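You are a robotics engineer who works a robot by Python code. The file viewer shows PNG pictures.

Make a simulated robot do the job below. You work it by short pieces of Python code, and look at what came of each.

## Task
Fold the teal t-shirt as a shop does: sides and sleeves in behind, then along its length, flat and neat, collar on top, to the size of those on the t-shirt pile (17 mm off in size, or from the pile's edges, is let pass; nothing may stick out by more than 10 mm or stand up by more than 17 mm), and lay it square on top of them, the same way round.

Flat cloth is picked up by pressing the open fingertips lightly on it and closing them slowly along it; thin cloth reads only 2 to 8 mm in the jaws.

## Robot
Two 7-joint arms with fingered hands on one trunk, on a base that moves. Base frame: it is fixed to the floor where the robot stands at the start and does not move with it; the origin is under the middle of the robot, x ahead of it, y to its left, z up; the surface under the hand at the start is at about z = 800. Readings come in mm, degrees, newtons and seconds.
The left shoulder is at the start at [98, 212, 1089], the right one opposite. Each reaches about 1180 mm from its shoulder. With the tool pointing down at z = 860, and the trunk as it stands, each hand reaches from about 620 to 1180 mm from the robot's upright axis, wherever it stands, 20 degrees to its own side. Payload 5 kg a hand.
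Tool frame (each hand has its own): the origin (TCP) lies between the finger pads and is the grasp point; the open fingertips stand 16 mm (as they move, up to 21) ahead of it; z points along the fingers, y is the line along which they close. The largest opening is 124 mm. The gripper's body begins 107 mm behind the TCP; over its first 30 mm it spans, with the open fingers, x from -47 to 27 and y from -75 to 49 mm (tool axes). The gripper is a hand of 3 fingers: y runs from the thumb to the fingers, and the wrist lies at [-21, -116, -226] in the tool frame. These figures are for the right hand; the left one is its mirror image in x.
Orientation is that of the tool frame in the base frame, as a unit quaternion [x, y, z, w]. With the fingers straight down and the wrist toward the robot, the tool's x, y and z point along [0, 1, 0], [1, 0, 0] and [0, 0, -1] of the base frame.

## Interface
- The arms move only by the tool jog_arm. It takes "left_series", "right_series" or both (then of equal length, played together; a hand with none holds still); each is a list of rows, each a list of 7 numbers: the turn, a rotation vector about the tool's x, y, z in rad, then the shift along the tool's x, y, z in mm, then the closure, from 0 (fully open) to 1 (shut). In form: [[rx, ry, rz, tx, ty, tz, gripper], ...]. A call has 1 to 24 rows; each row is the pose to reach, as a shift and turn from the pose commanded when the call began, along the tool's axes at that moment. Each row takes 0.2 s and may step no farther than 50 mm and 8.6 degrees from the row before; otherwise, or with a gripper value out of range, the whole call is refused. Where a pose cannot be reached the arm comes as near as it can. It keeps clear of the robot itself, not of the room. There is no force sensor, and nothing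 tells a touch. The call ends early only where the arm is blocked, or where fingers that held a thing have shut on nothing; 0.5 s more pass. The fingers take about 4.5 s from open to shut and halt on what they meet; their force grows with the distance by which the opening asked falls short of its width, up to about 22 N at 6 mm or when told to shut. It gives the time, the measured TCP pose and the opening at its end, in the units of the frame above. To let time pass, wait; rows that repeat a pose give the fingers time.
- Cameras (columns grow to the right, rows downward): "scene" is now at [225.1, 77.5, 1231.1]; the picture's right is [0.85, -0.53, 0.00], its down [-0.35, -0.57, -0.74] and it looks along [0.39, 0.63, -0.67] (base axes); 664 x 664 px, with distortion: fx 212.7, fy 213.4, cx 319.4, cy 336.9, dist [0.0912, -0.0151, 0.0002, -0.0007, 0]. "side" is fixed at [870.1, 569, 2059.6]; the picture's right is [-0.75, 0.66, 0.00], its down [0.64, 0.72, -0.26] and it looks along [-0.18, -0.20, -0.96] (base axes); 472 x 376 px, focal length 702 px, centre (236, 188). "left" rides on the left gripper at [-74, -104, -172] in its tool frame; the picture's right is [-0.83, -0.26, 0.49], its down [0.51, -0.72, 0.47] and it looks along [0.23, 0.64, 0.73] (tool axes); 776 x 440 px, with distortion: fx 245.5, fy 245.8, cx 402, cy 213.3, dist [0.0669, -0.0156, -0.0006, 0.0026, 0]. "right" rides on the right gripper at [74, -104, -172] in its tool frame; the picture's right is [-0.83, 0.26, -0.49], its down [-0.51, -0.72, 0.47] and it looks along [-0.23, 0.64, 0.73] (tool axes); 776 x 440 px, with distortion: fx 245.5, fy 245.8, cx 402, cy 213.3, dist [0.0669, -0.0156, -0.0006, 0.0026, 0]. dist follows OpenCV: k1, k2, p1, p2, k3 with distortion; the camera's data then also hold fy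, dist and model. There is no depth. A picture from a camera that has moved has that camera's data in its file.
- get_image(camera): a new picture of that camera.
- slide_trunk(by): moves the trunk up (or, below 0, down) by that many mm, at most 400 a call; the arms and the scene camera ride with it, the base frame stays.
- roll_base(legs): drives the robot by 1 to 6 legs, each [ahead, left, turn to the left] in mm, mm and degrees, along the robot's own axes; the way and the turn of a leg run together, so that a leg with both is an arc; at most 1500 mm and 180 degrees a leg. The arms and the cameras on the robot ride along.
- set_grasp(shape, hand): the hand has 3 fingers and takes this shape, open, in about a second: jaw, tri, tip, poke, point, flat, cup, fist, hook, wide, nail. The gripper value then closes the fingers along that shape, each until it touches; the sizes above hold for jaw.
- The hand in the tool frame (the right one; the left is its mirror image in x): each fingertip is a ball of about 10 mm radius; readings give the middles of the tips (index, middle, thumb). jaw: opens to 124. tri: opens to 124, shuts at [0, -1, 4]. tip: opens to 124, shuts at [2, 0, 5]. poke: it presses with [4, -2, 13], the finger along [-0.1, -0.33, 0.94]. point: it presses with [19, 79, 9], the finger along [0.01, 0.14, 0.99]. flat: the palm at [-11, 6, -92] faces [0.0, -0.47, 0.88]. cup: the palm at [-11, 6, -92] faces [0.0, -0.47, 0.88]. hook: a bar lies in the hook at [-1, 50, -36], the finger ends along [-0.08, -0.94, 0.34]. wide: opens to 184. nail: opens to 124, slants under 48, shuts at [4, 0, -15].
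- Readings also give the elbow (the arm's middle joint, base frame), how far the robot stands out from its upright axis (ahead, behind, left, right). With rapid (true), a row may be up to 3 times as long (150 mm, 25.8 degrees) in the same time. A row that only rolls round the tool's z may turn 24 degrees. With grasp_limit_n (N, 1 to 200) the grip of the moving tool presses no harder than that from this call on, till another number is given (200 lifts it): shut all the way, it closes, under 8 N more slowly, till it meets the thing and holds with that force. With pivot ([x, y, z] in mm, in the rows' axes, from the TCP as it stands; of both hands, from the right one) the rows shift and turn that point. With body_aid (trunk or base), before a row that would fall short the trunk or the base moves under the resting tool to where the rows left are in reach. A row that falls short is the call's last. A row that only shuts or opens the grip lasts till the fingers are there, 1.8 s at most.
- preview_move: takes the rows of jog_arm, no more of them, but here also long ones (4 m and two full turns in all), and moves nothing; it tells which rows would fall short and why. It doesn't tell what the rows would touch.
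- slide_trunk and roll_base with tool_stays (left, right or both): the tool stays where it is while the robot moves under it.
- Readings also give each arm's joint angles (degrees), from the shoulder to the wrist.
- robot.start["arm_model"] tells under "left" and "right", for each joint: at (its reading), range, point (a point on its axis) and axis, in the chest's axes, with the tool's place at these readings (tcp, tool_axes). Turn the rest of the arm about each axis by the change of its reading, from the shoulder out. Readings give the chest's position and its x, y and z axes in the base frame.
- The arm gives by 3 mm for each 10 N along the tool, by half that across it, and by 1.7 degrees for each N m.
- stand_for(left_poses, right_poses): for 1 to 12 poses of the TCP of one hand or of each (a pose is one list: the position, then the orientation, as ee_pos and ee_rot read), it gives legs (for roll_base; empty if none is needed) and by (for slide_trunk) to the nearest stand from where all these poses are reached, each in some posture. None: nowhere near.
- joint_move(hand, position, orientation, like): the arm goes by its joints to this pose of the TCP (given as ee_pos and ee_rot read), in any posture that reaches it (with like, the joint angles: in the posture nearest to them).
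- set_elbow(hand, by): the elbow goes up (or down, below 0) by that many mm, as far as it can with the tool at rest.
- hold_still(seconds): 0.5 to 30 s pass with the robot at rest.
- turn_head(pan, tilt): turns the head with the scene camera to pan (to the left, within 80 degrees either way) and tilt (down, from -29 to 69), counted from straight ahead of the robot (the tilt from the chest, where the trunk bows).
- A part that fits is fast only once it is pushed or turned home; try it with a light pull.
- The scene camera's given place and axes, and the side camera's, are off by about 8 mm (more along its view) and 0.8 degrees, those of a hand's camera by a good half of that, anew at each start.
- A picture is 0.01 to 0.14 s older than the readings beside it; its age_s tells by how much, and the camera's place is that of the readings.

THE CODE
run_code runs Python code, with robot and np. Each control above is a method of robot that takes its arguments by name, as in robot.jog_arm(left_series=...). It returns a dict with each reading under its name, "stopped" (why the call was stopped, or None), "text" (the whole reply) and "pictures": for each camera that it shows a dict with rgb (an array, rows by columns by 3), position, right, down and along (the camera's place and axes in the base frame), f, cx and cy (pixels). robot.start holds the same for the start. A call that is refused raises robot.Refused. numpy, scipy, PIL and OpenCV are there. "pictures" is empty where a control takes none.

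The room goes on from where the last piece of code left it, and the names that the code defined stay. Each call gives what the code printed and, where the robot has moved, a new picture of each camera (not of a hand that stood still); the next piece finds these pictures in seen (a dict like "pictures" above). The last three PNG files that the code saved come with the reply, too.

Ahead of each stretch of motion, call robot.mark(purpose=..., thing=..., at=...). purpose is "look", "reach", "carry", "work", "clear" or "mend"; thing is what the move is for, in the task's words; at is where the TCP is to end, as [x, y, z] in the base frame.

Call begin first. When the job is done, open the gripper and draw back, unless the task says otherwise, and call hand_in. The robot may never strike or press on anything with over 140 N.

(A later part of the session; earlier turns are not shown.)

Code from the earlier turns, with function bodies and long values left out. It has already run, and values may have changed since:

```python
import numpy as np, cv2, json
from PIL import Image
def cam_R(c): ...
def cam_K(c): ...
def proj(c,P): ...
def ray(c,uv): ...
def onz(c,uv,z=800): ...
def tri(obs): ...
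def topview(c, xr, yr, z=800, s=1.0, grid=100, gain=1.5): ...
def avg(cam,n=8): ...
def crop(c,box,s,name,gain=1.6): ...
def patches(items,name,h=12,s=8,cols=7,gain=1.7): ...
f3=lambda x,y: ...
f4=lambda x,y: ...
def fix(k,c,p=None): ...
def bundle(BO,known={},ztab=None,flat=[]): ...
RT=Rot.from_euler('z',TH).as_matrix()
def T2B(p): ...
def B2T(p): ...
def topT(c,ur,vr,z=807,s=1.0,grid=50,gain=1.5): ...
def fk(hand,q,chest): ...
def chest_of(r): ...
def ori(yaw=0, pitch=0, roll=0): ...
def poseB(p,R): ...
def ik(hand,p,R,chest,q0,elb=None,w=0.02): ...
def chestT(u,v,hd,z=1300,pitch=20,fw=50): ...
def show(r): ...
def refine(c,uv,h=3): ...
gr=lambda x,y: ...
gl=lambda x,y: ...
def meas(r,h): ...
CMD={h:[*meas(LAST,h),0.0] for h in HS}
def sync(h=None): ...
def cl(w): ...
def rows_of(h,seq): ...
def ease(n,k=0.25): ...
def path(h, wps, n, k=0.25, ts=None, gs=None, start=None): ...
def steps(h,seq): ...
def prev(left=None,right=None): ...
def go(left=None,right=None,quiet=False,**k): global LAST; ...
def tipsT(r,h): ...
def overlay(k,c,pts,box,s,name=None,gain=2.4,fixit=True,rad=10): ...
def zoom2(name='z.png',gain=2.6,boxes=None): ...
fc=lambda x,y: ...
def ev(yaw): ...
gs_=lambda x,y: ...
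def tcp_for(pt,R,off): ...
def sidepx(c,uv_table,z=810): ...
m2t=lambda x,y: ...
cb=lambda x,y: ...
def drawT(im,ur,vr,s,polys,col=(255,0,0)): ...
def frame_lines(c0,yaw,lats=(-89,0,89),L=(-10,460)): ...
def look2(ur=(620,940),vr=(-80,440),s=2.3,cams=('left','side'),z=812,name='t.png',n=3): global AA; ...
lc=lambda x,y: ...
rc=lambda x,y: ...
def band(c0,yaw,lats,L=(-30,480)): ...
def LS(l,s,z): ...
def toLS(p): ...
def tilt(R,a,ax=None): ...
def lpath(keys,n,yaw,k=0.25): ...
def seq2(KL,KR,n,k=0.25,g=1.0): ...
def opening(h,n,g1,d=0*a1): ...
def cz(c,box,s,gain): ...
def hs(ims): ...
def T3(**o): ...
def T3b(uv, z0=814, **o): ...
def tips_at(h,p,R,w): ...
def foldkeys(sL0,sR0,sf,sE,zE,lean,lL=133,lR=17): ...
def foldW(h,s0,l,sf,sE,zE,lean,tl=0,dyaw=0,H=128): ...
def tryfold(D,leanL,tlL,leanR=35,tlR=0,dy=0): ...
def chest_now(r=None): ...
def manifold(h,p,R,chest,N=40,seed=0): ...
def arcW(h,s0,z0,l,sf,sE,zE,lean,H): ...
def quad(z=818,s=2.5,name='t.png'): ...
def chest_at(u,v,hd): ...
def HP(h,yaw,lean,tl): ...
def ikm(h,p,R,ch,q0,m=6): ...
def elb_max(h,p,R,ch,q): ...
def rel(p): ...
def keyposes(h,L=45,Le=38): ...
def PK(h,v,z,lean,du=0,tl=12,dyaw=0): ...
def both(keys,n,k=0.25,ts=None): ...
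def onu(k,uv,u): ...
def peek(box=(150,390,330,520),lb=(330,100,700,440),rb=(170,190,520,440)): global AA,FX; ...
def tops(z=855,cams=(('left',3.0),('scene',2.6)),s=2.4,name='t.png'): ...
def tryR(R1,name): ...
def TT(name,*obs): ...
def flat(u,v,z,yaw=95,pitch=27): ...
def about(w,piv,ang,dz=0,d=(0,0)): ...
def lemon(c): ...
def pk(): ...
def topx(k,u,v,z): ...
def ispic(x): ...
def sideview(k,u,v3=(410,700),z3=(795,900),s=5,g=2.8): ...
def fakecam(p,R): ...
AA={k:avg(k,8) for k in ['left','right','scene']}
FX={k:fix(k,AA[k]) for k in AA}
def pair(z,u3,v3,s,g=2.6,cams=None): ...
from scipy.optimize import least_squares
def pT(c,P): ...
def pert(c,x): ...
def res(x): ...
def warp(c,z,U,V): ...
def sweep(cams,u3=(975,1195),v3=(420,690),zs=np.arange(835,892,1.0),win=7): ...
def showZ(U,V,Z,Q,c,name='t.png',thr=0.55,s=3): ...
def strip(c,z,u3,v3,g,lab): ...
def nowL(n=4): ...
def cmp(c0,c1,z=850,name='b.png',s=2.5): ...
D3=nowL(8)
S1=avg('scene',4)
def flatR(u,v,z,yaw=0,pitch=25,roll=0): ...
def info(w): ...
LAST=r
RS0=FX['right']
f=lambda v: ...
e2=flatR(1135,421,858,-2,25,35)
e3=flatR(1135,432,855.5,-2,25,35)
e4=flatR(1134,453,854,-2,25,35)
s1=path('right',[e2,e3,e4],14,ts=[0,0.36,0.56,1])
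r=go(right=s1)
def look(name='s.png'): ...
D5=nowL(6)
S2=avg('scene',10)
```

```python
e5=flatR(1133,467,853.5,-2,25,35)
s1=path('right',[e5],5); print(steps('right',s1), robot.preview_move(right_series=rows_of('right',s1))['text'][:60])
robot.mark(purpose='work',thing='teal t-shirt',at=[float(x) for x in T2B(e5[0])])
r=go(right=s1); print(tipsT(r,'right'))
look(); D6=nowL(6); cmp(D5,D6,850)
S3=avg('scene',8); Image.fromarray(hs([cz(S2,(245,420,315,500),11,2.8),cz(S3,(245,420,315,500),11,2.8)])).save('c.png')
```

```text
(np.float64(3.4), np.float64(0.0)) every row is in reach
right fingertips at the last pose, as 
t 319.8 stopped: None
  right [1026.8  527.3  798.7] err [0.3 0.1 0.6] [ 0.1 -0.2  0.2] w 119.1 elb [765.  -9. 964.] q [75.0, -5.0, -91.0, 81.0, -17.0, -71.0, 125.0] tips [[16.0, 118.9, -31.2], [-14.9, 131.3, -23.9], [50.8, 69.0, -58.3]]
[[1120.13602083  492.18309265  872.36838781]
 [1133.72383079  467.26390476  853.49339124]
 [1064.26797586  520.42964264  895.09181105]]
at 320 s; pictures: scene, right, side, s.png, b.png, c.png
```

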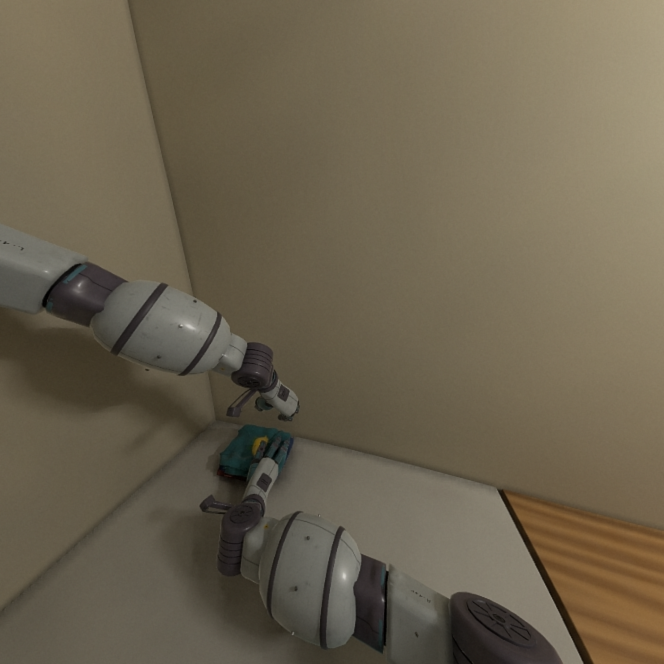

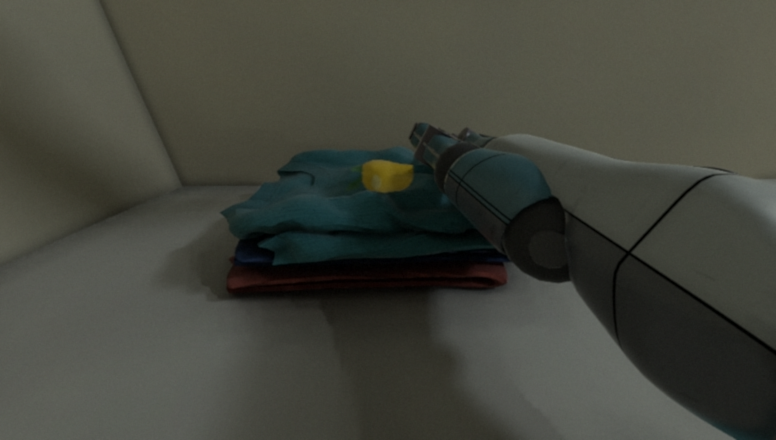

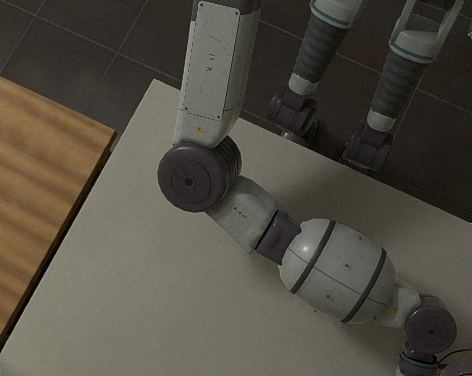

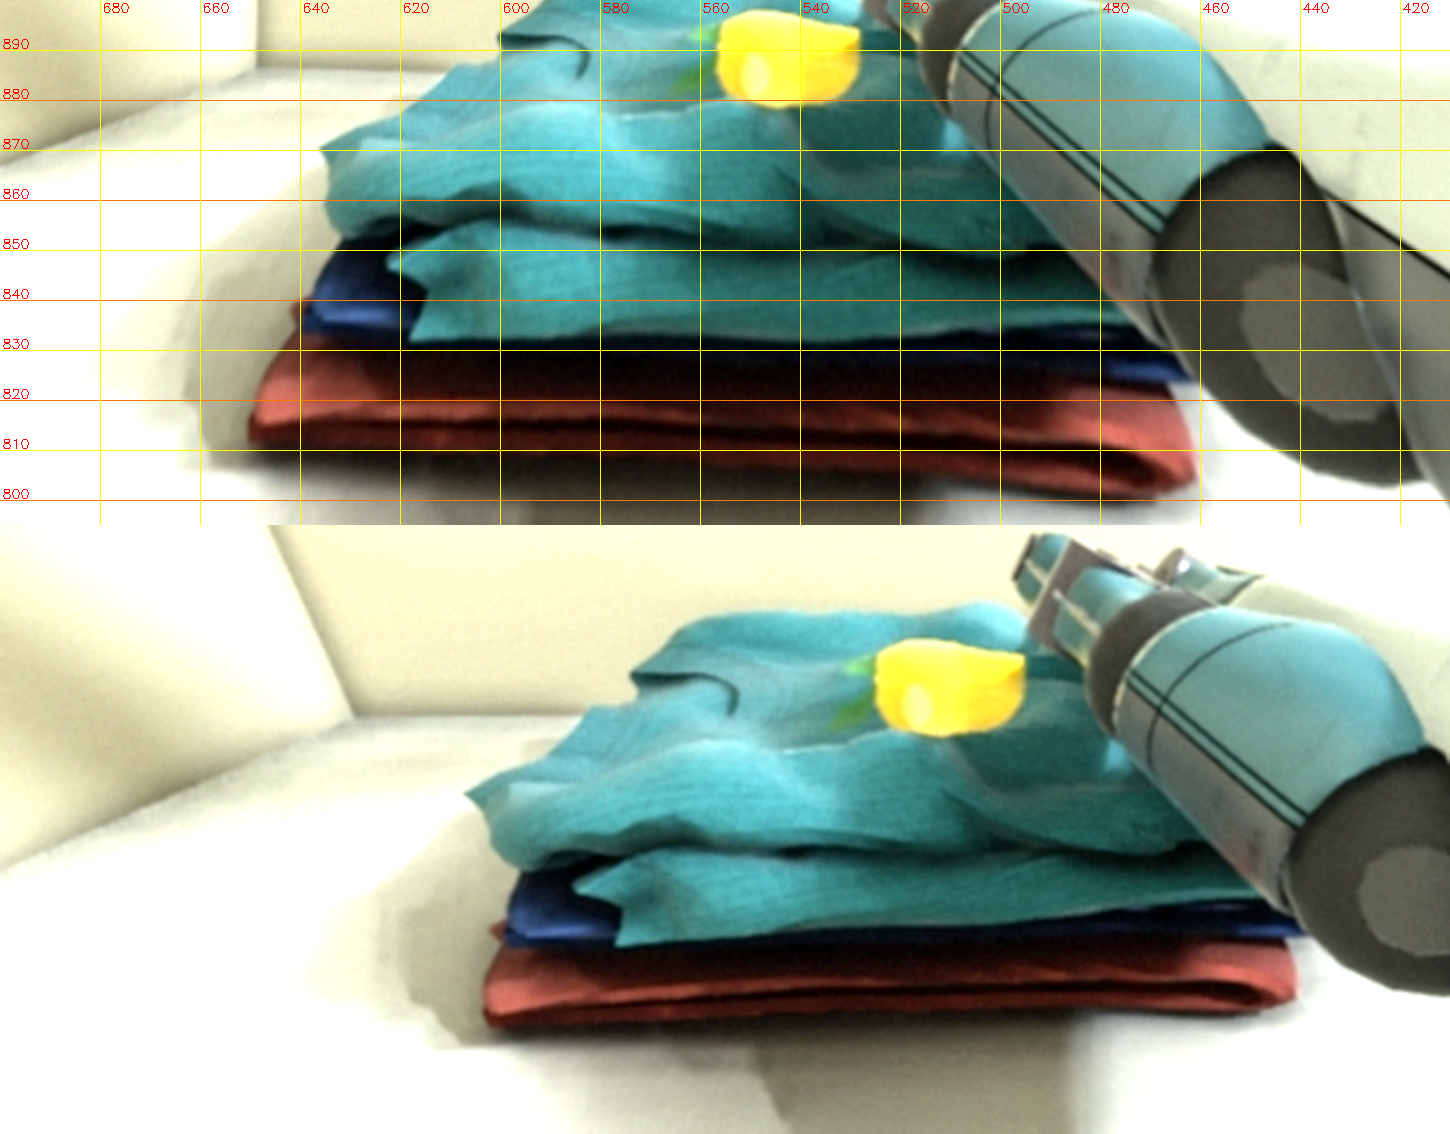

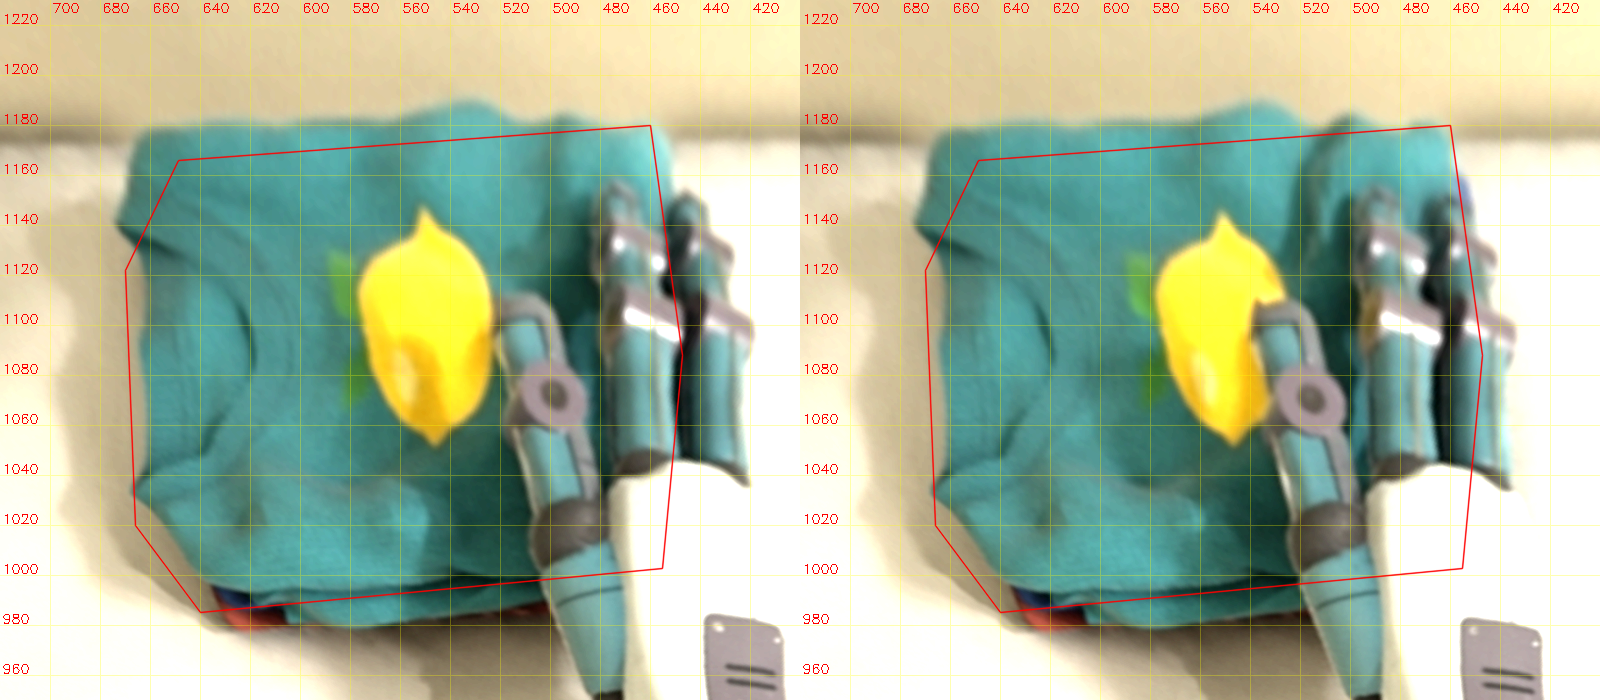

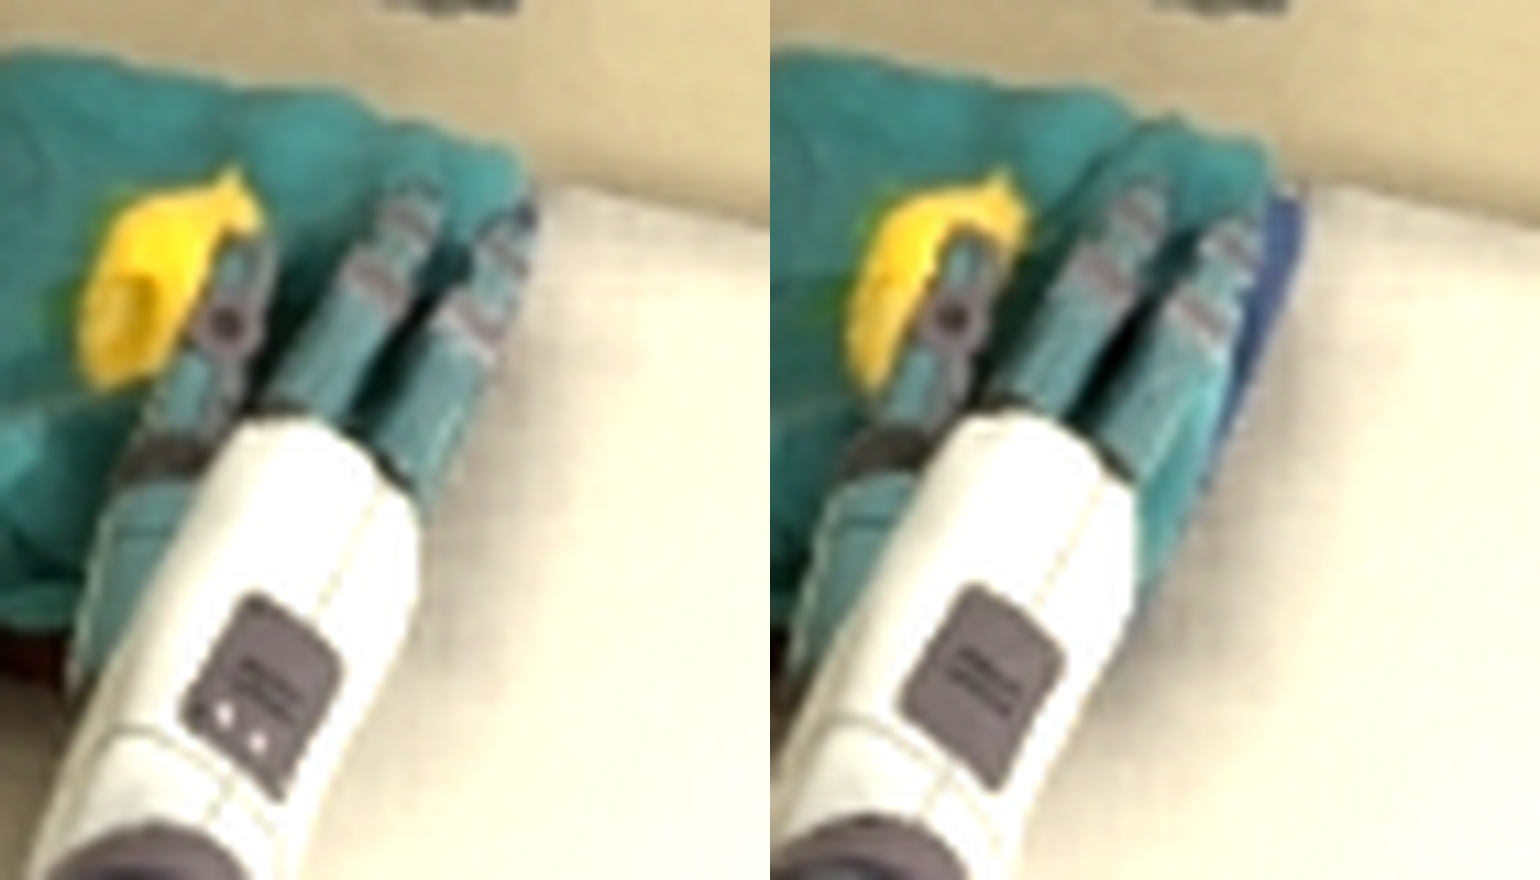

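```python
e6=flatR(1134,450,858,-2,25,35); e7=flatR(1125,414,892,0,25,35)
s1=path('right',[e6,e7],8,ts=[0,0.35,1]); print(steps('right',s1), robot.preview_move(right_series=rows_of('right',s1))['text'][:60])
robot.mark(purpose='clear',thing='teal t-shirt',at=[float(x) for x in T2B(e7[0])])
r=go(right=s1); print(tipsT(r,'right'))
look(); D7=nowL(6); cmp(D3,D7,850)
Image.fromarray(np.hstack([topT(c,(980,1200),(410,560),850,3.6,10,3.8) for c in (RS0,FX['right'])])).save('a.png')
```

```text
(np.float64(13.6), np.float64(0.5)) every row is in reach
right fingertips at the last pose, as 
t 321.9 stopped: None
  right [1016.6  470.   836.7] err [ 0.1 -0.5  0.1] [-0.   0.2 -0.2] w 119.1 elb [779. -77. 974.] q [77.0, 4.0, -90.0, 93.0, -14.0, -73.0, 121.0] tips [[16.0, 118.9, -31.2], [-14.9, 131.3, -23.9], [50.8, 69.0, -58.3]]
[[1111.35704861  437.76173695  909.86484414]
 [1125.52187559  413.17645016  890.97618748]
 [1054.86041918  464.49210747  932.86654309]]
at 322 s; pictures: scene, right, side, s.png, b.png, a.png
```

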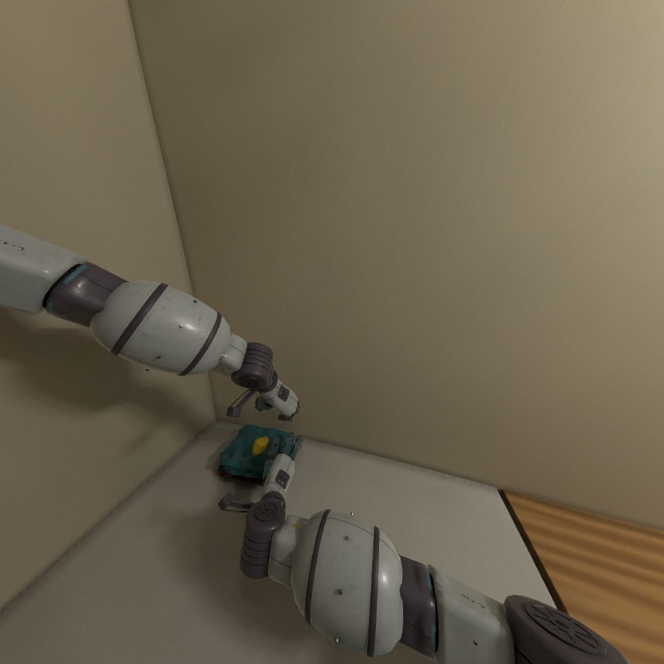

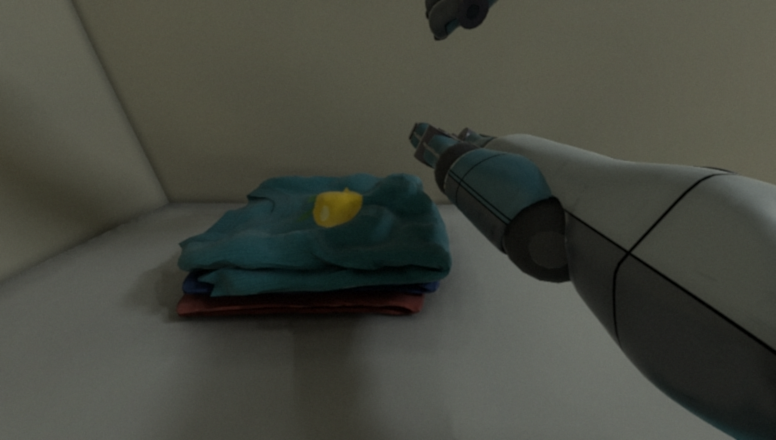

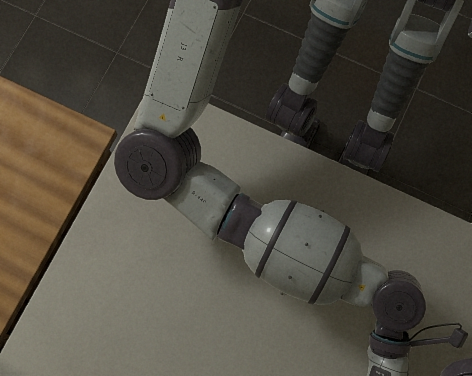

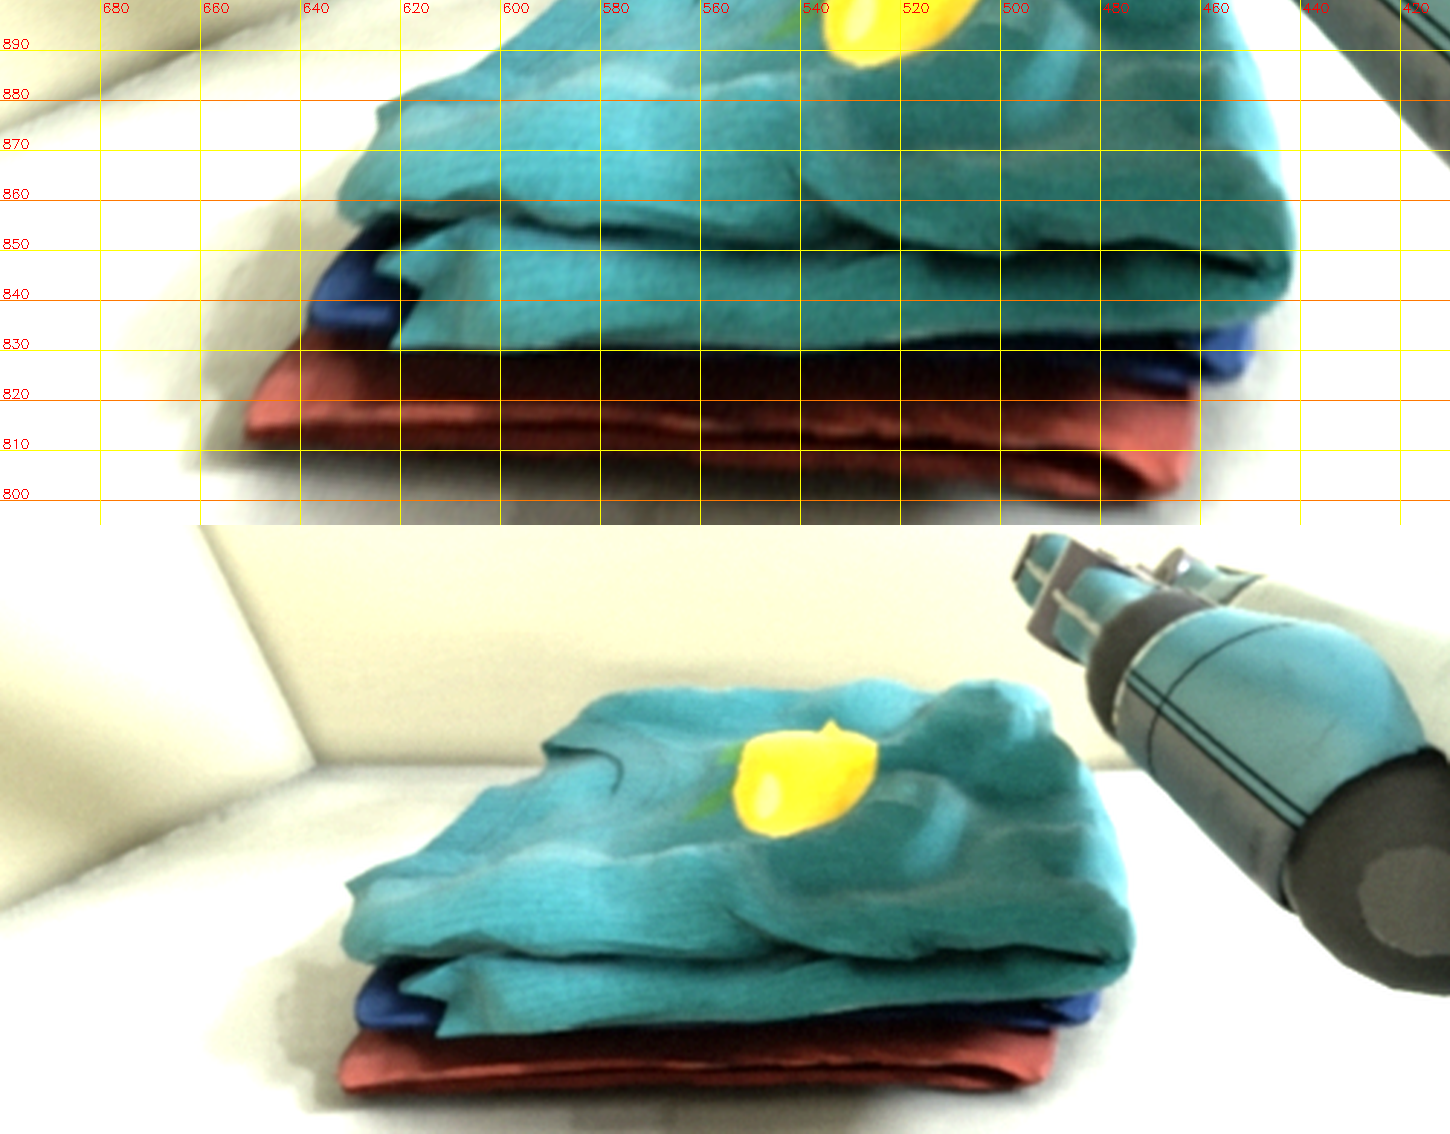

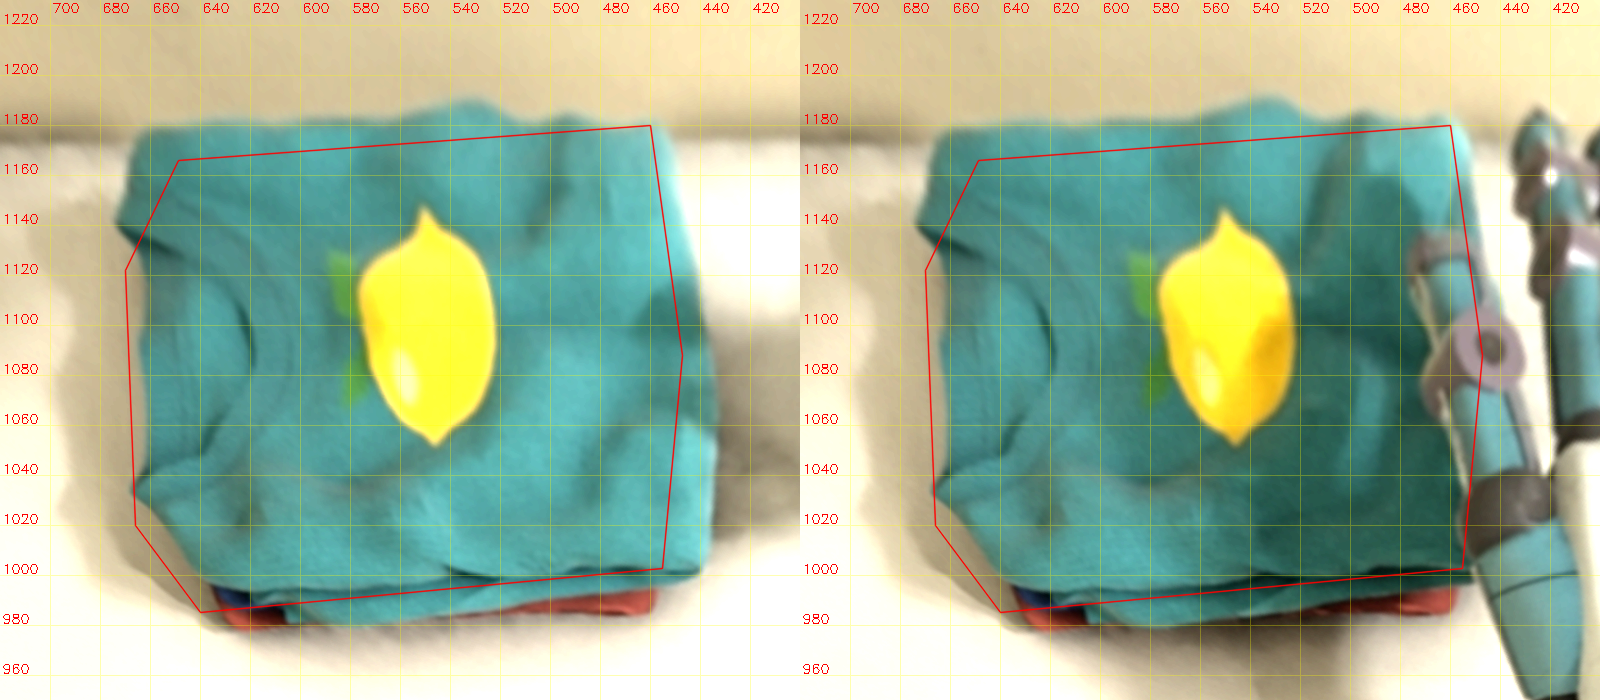

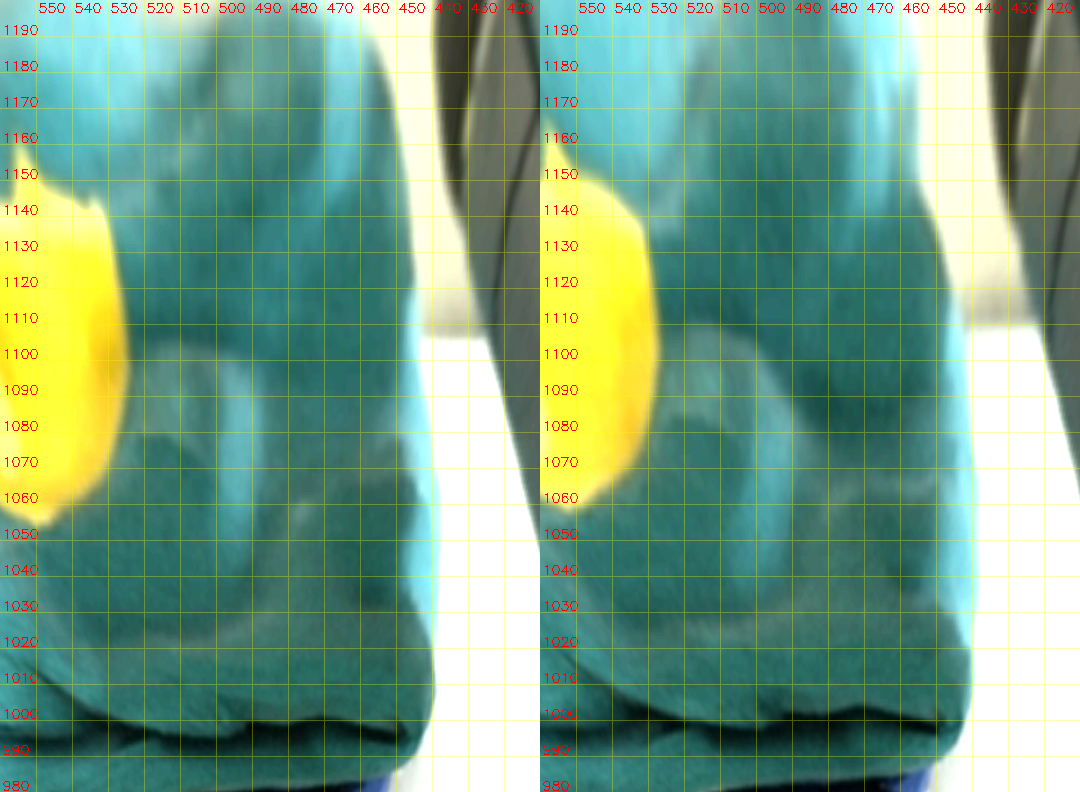

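```python
D7=nowL(10); AA['right']=avg('right',10); R7=fix('right',AA['right']); FX['right']=R7
def gz(c,box,s,g):
    im=np.ascontiguousarray(cz(c,box,s,g))
    for x in range((box[0]//20+1)*20,box[2],20):
        X=int((x-box[0])*s); cv2.line(im,(X,0),(X,10),(255,0,0),1); cv2.putText(im,str(x),(X-12,22),0,0.4,(255,0,0),1)
    for y in range((box[1]//20+1)*20,box[3],20):
        Y=int((y-box[1])*s); cv2.line(im,(0,Y),(10,Y),(255,0,0),1); cv2.putText(im,str(y),(12,Y+4),0,0.4,(255,0,0),1)
    return im
Image.fromarray(gz(D7,(420,140,670,360),5,3.4)).save('a.png')
Image.fromarray(gz(R7,(160,160,470,330),5,4.0)).save('b.png')
```

```text
at 322 s; pictures: a.png, b.png
```

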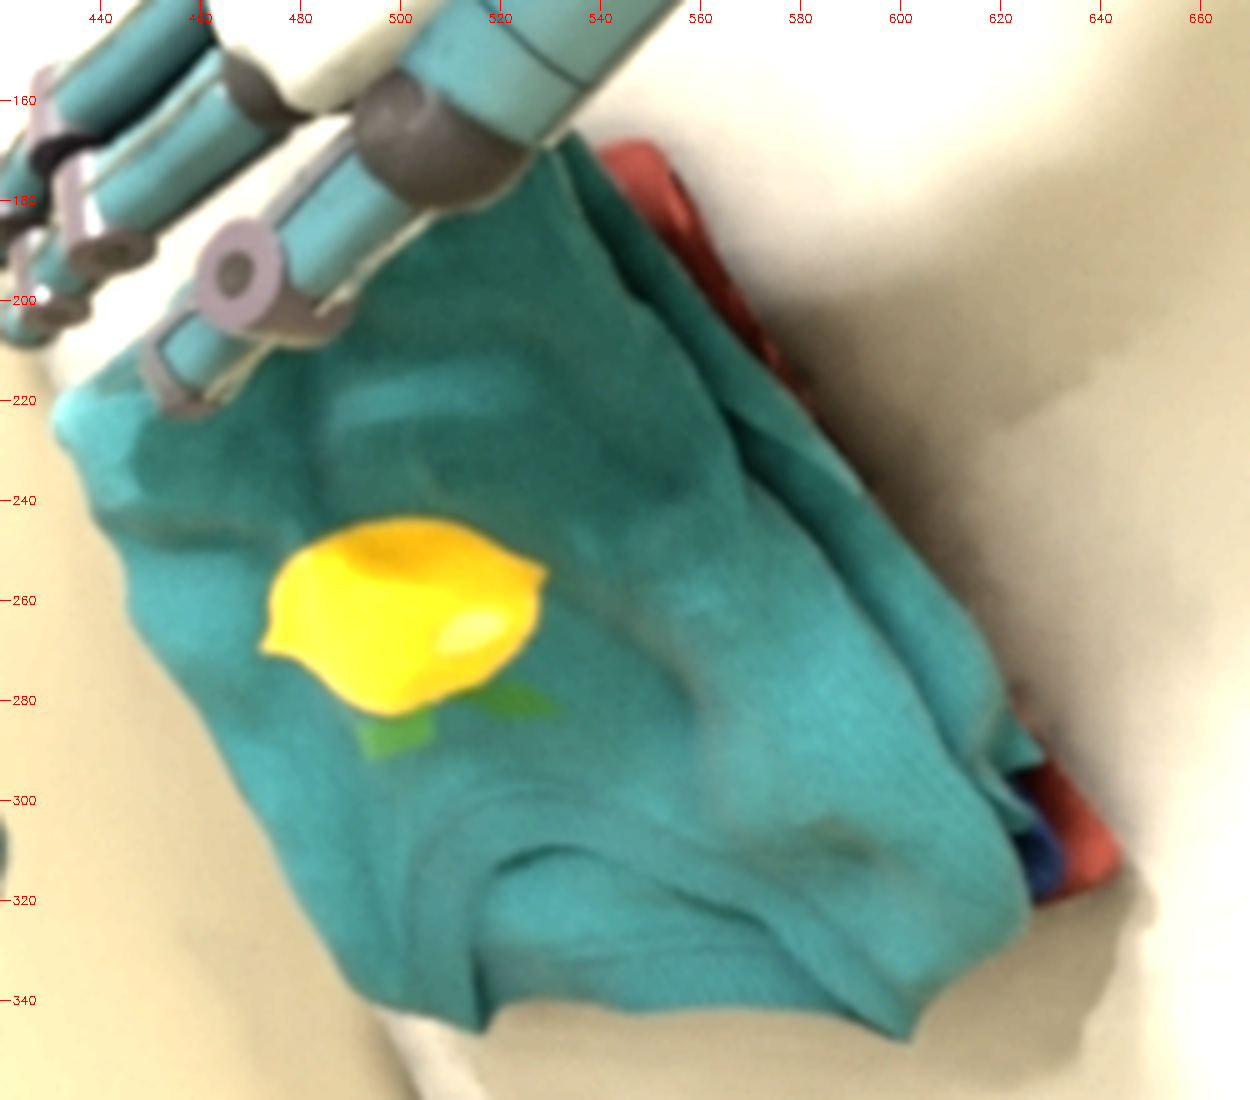

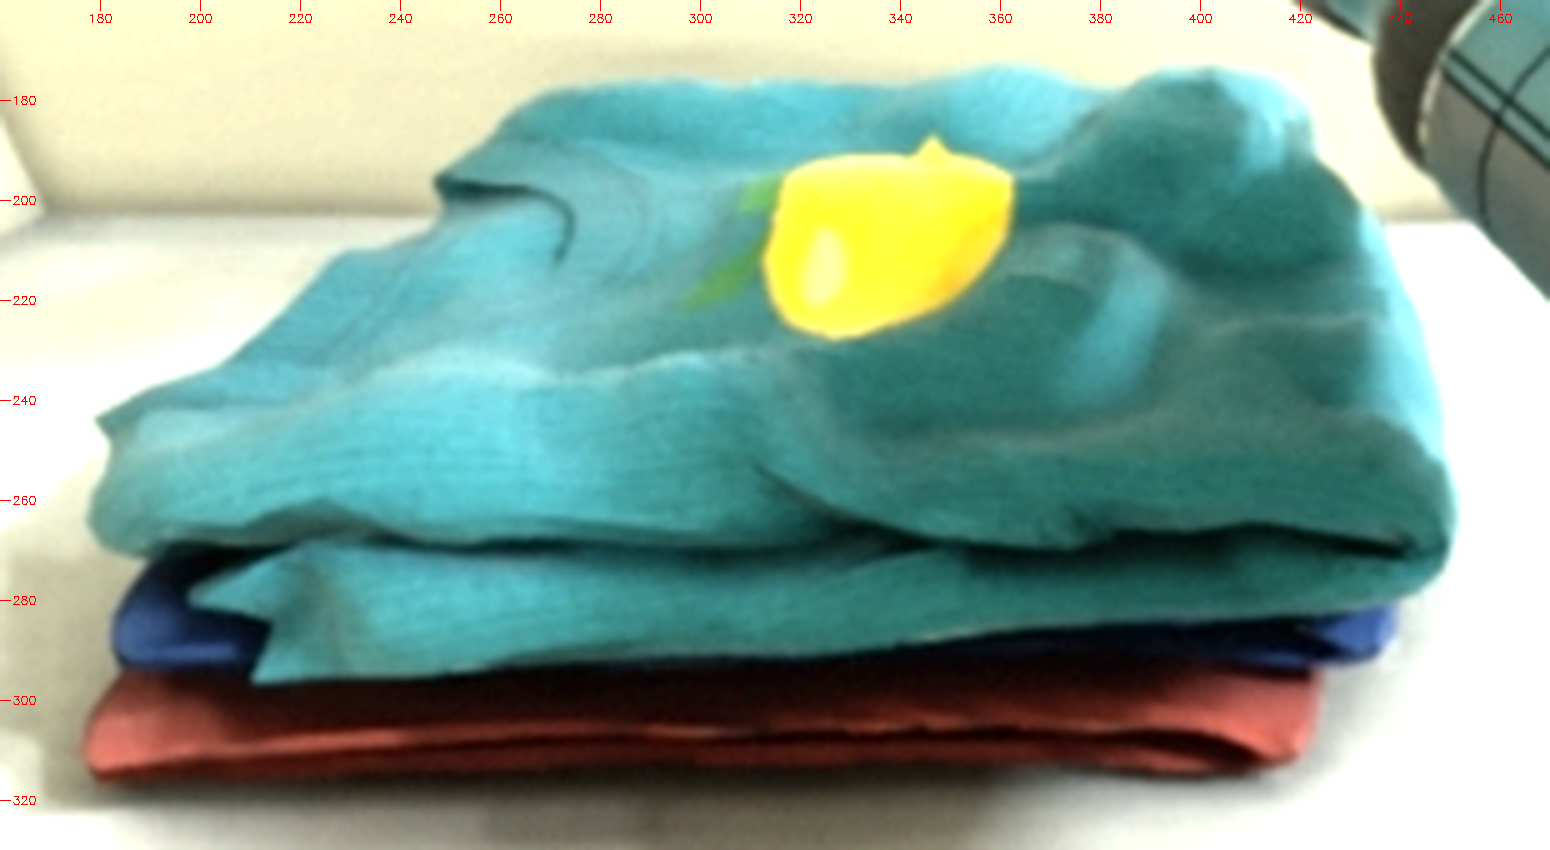

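```python
Lb=lambda x,y:np.array([420+x/5-0.5,140+y/5-0.5]); Rb=lambda x,y:np.array([160+x/5-0.5,160+y/5-0.5])
FE2={'farcol':((484,1035),(433,183),1),'nearcol':((910,1043),(97,419),1),'lemfar':((260,651),(934,137),1),'hl':((471,633),(824,265),1.5),'leaf':((568,715),(678,308),2),
'hem1':((1045,760),(253,683),1),'hem2':((1024,832),(187,602),1.5),'redsh':((1122,858),(92,775),2.5),'redfold':((652,145),(1297,755),2.5)}
def onz(c,px,z):
    o=B2T(c['position']); d=RT.T@ray(c,np.array(px,float)); return o+d*(z-o[2])/d[2]
def res2(x):
    cl_=pert(D7,x[:6]); cr_=pert(R7,x[6:12]); P=x[13:].reshape(-1,3); out=[x[:3]/0.2,x[3:6]/1.5,x[6:9]/0.6,x[9:12]/4]
    for Pi,(a,b,sg) in zip(P,FE2.values()): out+=[(pT(cl_,Pi)-Lb(*a))/(0.5*sg),(pT(cr_,Pi)-Rb(*b))/(0.5*sg)]
    out.append([(onz(cl_,Lb(385,1010),804)[0]-x[12])/1.5,(onz(cl_,Lb(420,1090),804)[0]-x[12])/1.5,(onz(cr_,Rb(200,215),804)[0]-x[12])/3,(onz(cr_,Rb(1450,222),804)[0]-x[12])/3])
    return np.concatenate(out)
x0=np.r_[np.zeros(12),1213,np.array([onz(D7,Lb(*a),845) for a,b,s in FE2.values()]).ravel()]
s2_=least_squares(res2,x0); print(s2_.cost,s2_.x[:13].round(2))
for k,P in zip(FE2,s2_.x[13:].reshape(-1,3)): print(k,P.round(1))
CL=pert(D7,s2_.x[:6]); CR=pert(R7,s2_.x[6:12])
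U,V,Z,Q=sweep((CL,CR),win=6); showZ(U,V,Z,Q,CL,thr=0.5)
Image.fromarray(np.hstack([topT(c,(980,1200),(410,700),862,2.7,20,3.6) for c in (CL,CR)])).save('b.png')
```

```text
2.3066572482239405 [ 0.00000e+00  3.00000e-02  2.00000e-02 -2.10000e-01  1.50000e-01
 -1.00000e-02 -2.50000e-01 -3.00000e-01  4.00000e-02  1.48000e+00
 -1.05000e+00  2.90000e-01  1.21242e+03]
farcol [1140.7  676.1  847.3]
nearcol [1031.5  666.9  850.9]
lemfar [1135.6  547.1  862.5]
hl [1072.5  554.9  859.9]
leaf [1062.4  580.9  855.6]
hem1 [983.6 610.1 839.5]
hem2 [990.8 621.2 847.8]
redsh [987.5 644.5 816.9]
redfold [997.3 462.3 810.7]
at 322 s; pictures: t.png, b.png
```

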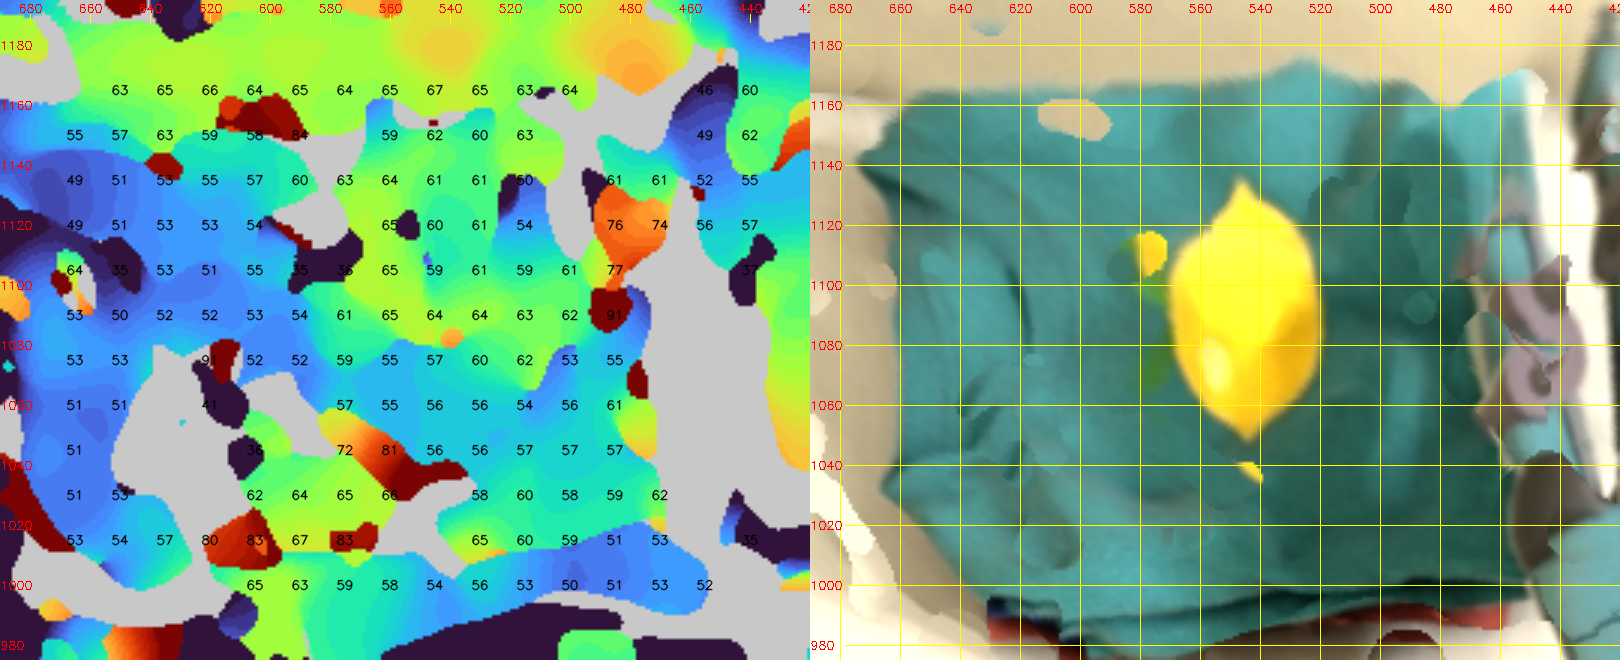

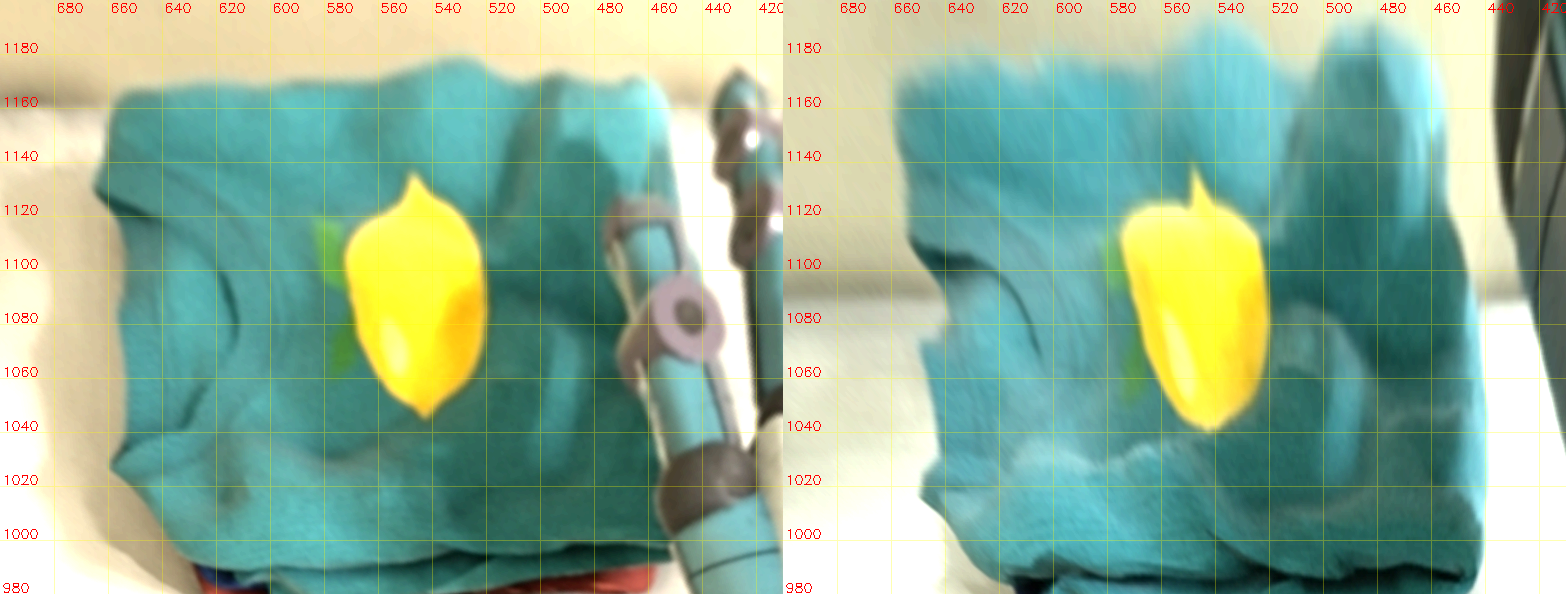

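```python
def safe(s,purpose,zmin=945):
    pv=robot.preview_move(right_series=rows_of('right',s))['text']; print(steps('right',s),pv[:22])
    if not pv.startswith('every'): print(pv); return False
    robot.mark(purpose=purpose,thing='teal t-shirt',at=[float(x) for x in T2B(s[-1][0])])
    r=go(right=s)
    return (not r['stopped']) and B2T(r['right_elbow'])[2]>zmin
g1=flatR(1155,474,897,0,20,9); g2=flatR(1157,476,870,0,20,7); g3=flatR(1157,470,857,0,20,7); g4=flatR(1150,472,893,2,19,6)
for w in (g1,g3): info(w)
ok=safe(path('right',[g1],7),'reach')
if ok:
    s=path('right',[g2,g3],6,ts=[0,0.55,1]); s+=[s[-1]]
    ok=safe(s,'work',930)
    safe(path('right',[g4],4),'clear')
print(tipsT(LAST,'right'))
look(); D8=nowL(6); cmp(D7,D8,855)
```

```text
tips [[1142.0, 504.0, 903.0], [1155.0, 474.0, 897.0], [1085.0, 537.0, 917.0]] wrist [854. 451. 999.] cam [884. 552. 968.] palm [1014.  474.  918.]
tips [[1144.0, 500.0, 862.0], [1157.0, 470.0, 857.0], [1087.0, 534.0, 875.0]] wrist [856. 451. 960.] cam [886. 551. 925.] palm [1016.  471.  878.]
(np.float64(6.4), np.float64(4.5)) every row is in reach

t 323.7 stopped: None
  right [1040.5  498.1  832.2] err [ 0.4 -0.8  0.1] [ 0.2 -0.2  0.2] w 119.1 elb [ 808.   10. 1034.] q [86.0, -7.0, -92.0, 81.0, 3.0, -82.0, 99.0] tips [[16.0, 118.9, -31.2], [-14.9, 131.3, -23.9], [50.8, 69.0, -58.3]]
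(np.float64(11.0), np.float64(0.7)) every row is in reach

t 325.1 stopped: None
  right [1042.6  492.1  791.7] err [ 0.4 -0.6  0.4] [ 0.4 -0.2  0.2] w 119.1 elb [ 800.   13. 1021.] q [84.0, -8.0, -94.0, 78.0, 2.0, -80.0, 99.0] tips [[16.0, 118.9, -31.2], [-14.9, 131.3, -23.9], [50.8, 69.0, -58.3]]
(np.float64(11.8), np.float64(0.8)) every row is in reach

t 326.3 stopped: None
  right [1033.4  488.8  828.9] err [ 0.1 -0.5 -0. ] [-0.  -0.2 -0.1] w 119.1 elb [ 812.    4. 1038.] q [86.0, -6.0, -92.0, 82.0, 5.0, -83.0, 96.0] tips [[16.0, 118.9, -31.2], [-14.9, 131.3, -23.9], [50.8, 69.0, -58.3]]
[[1135.00741836  501.00812338  898.80537518]
 [1150.13660449  471.05809067  892.80843699]
 [1077.86478581  532.7660531   911.51810287]]
at 326 s; pictures: scene, right, side, s.png, b.png
```

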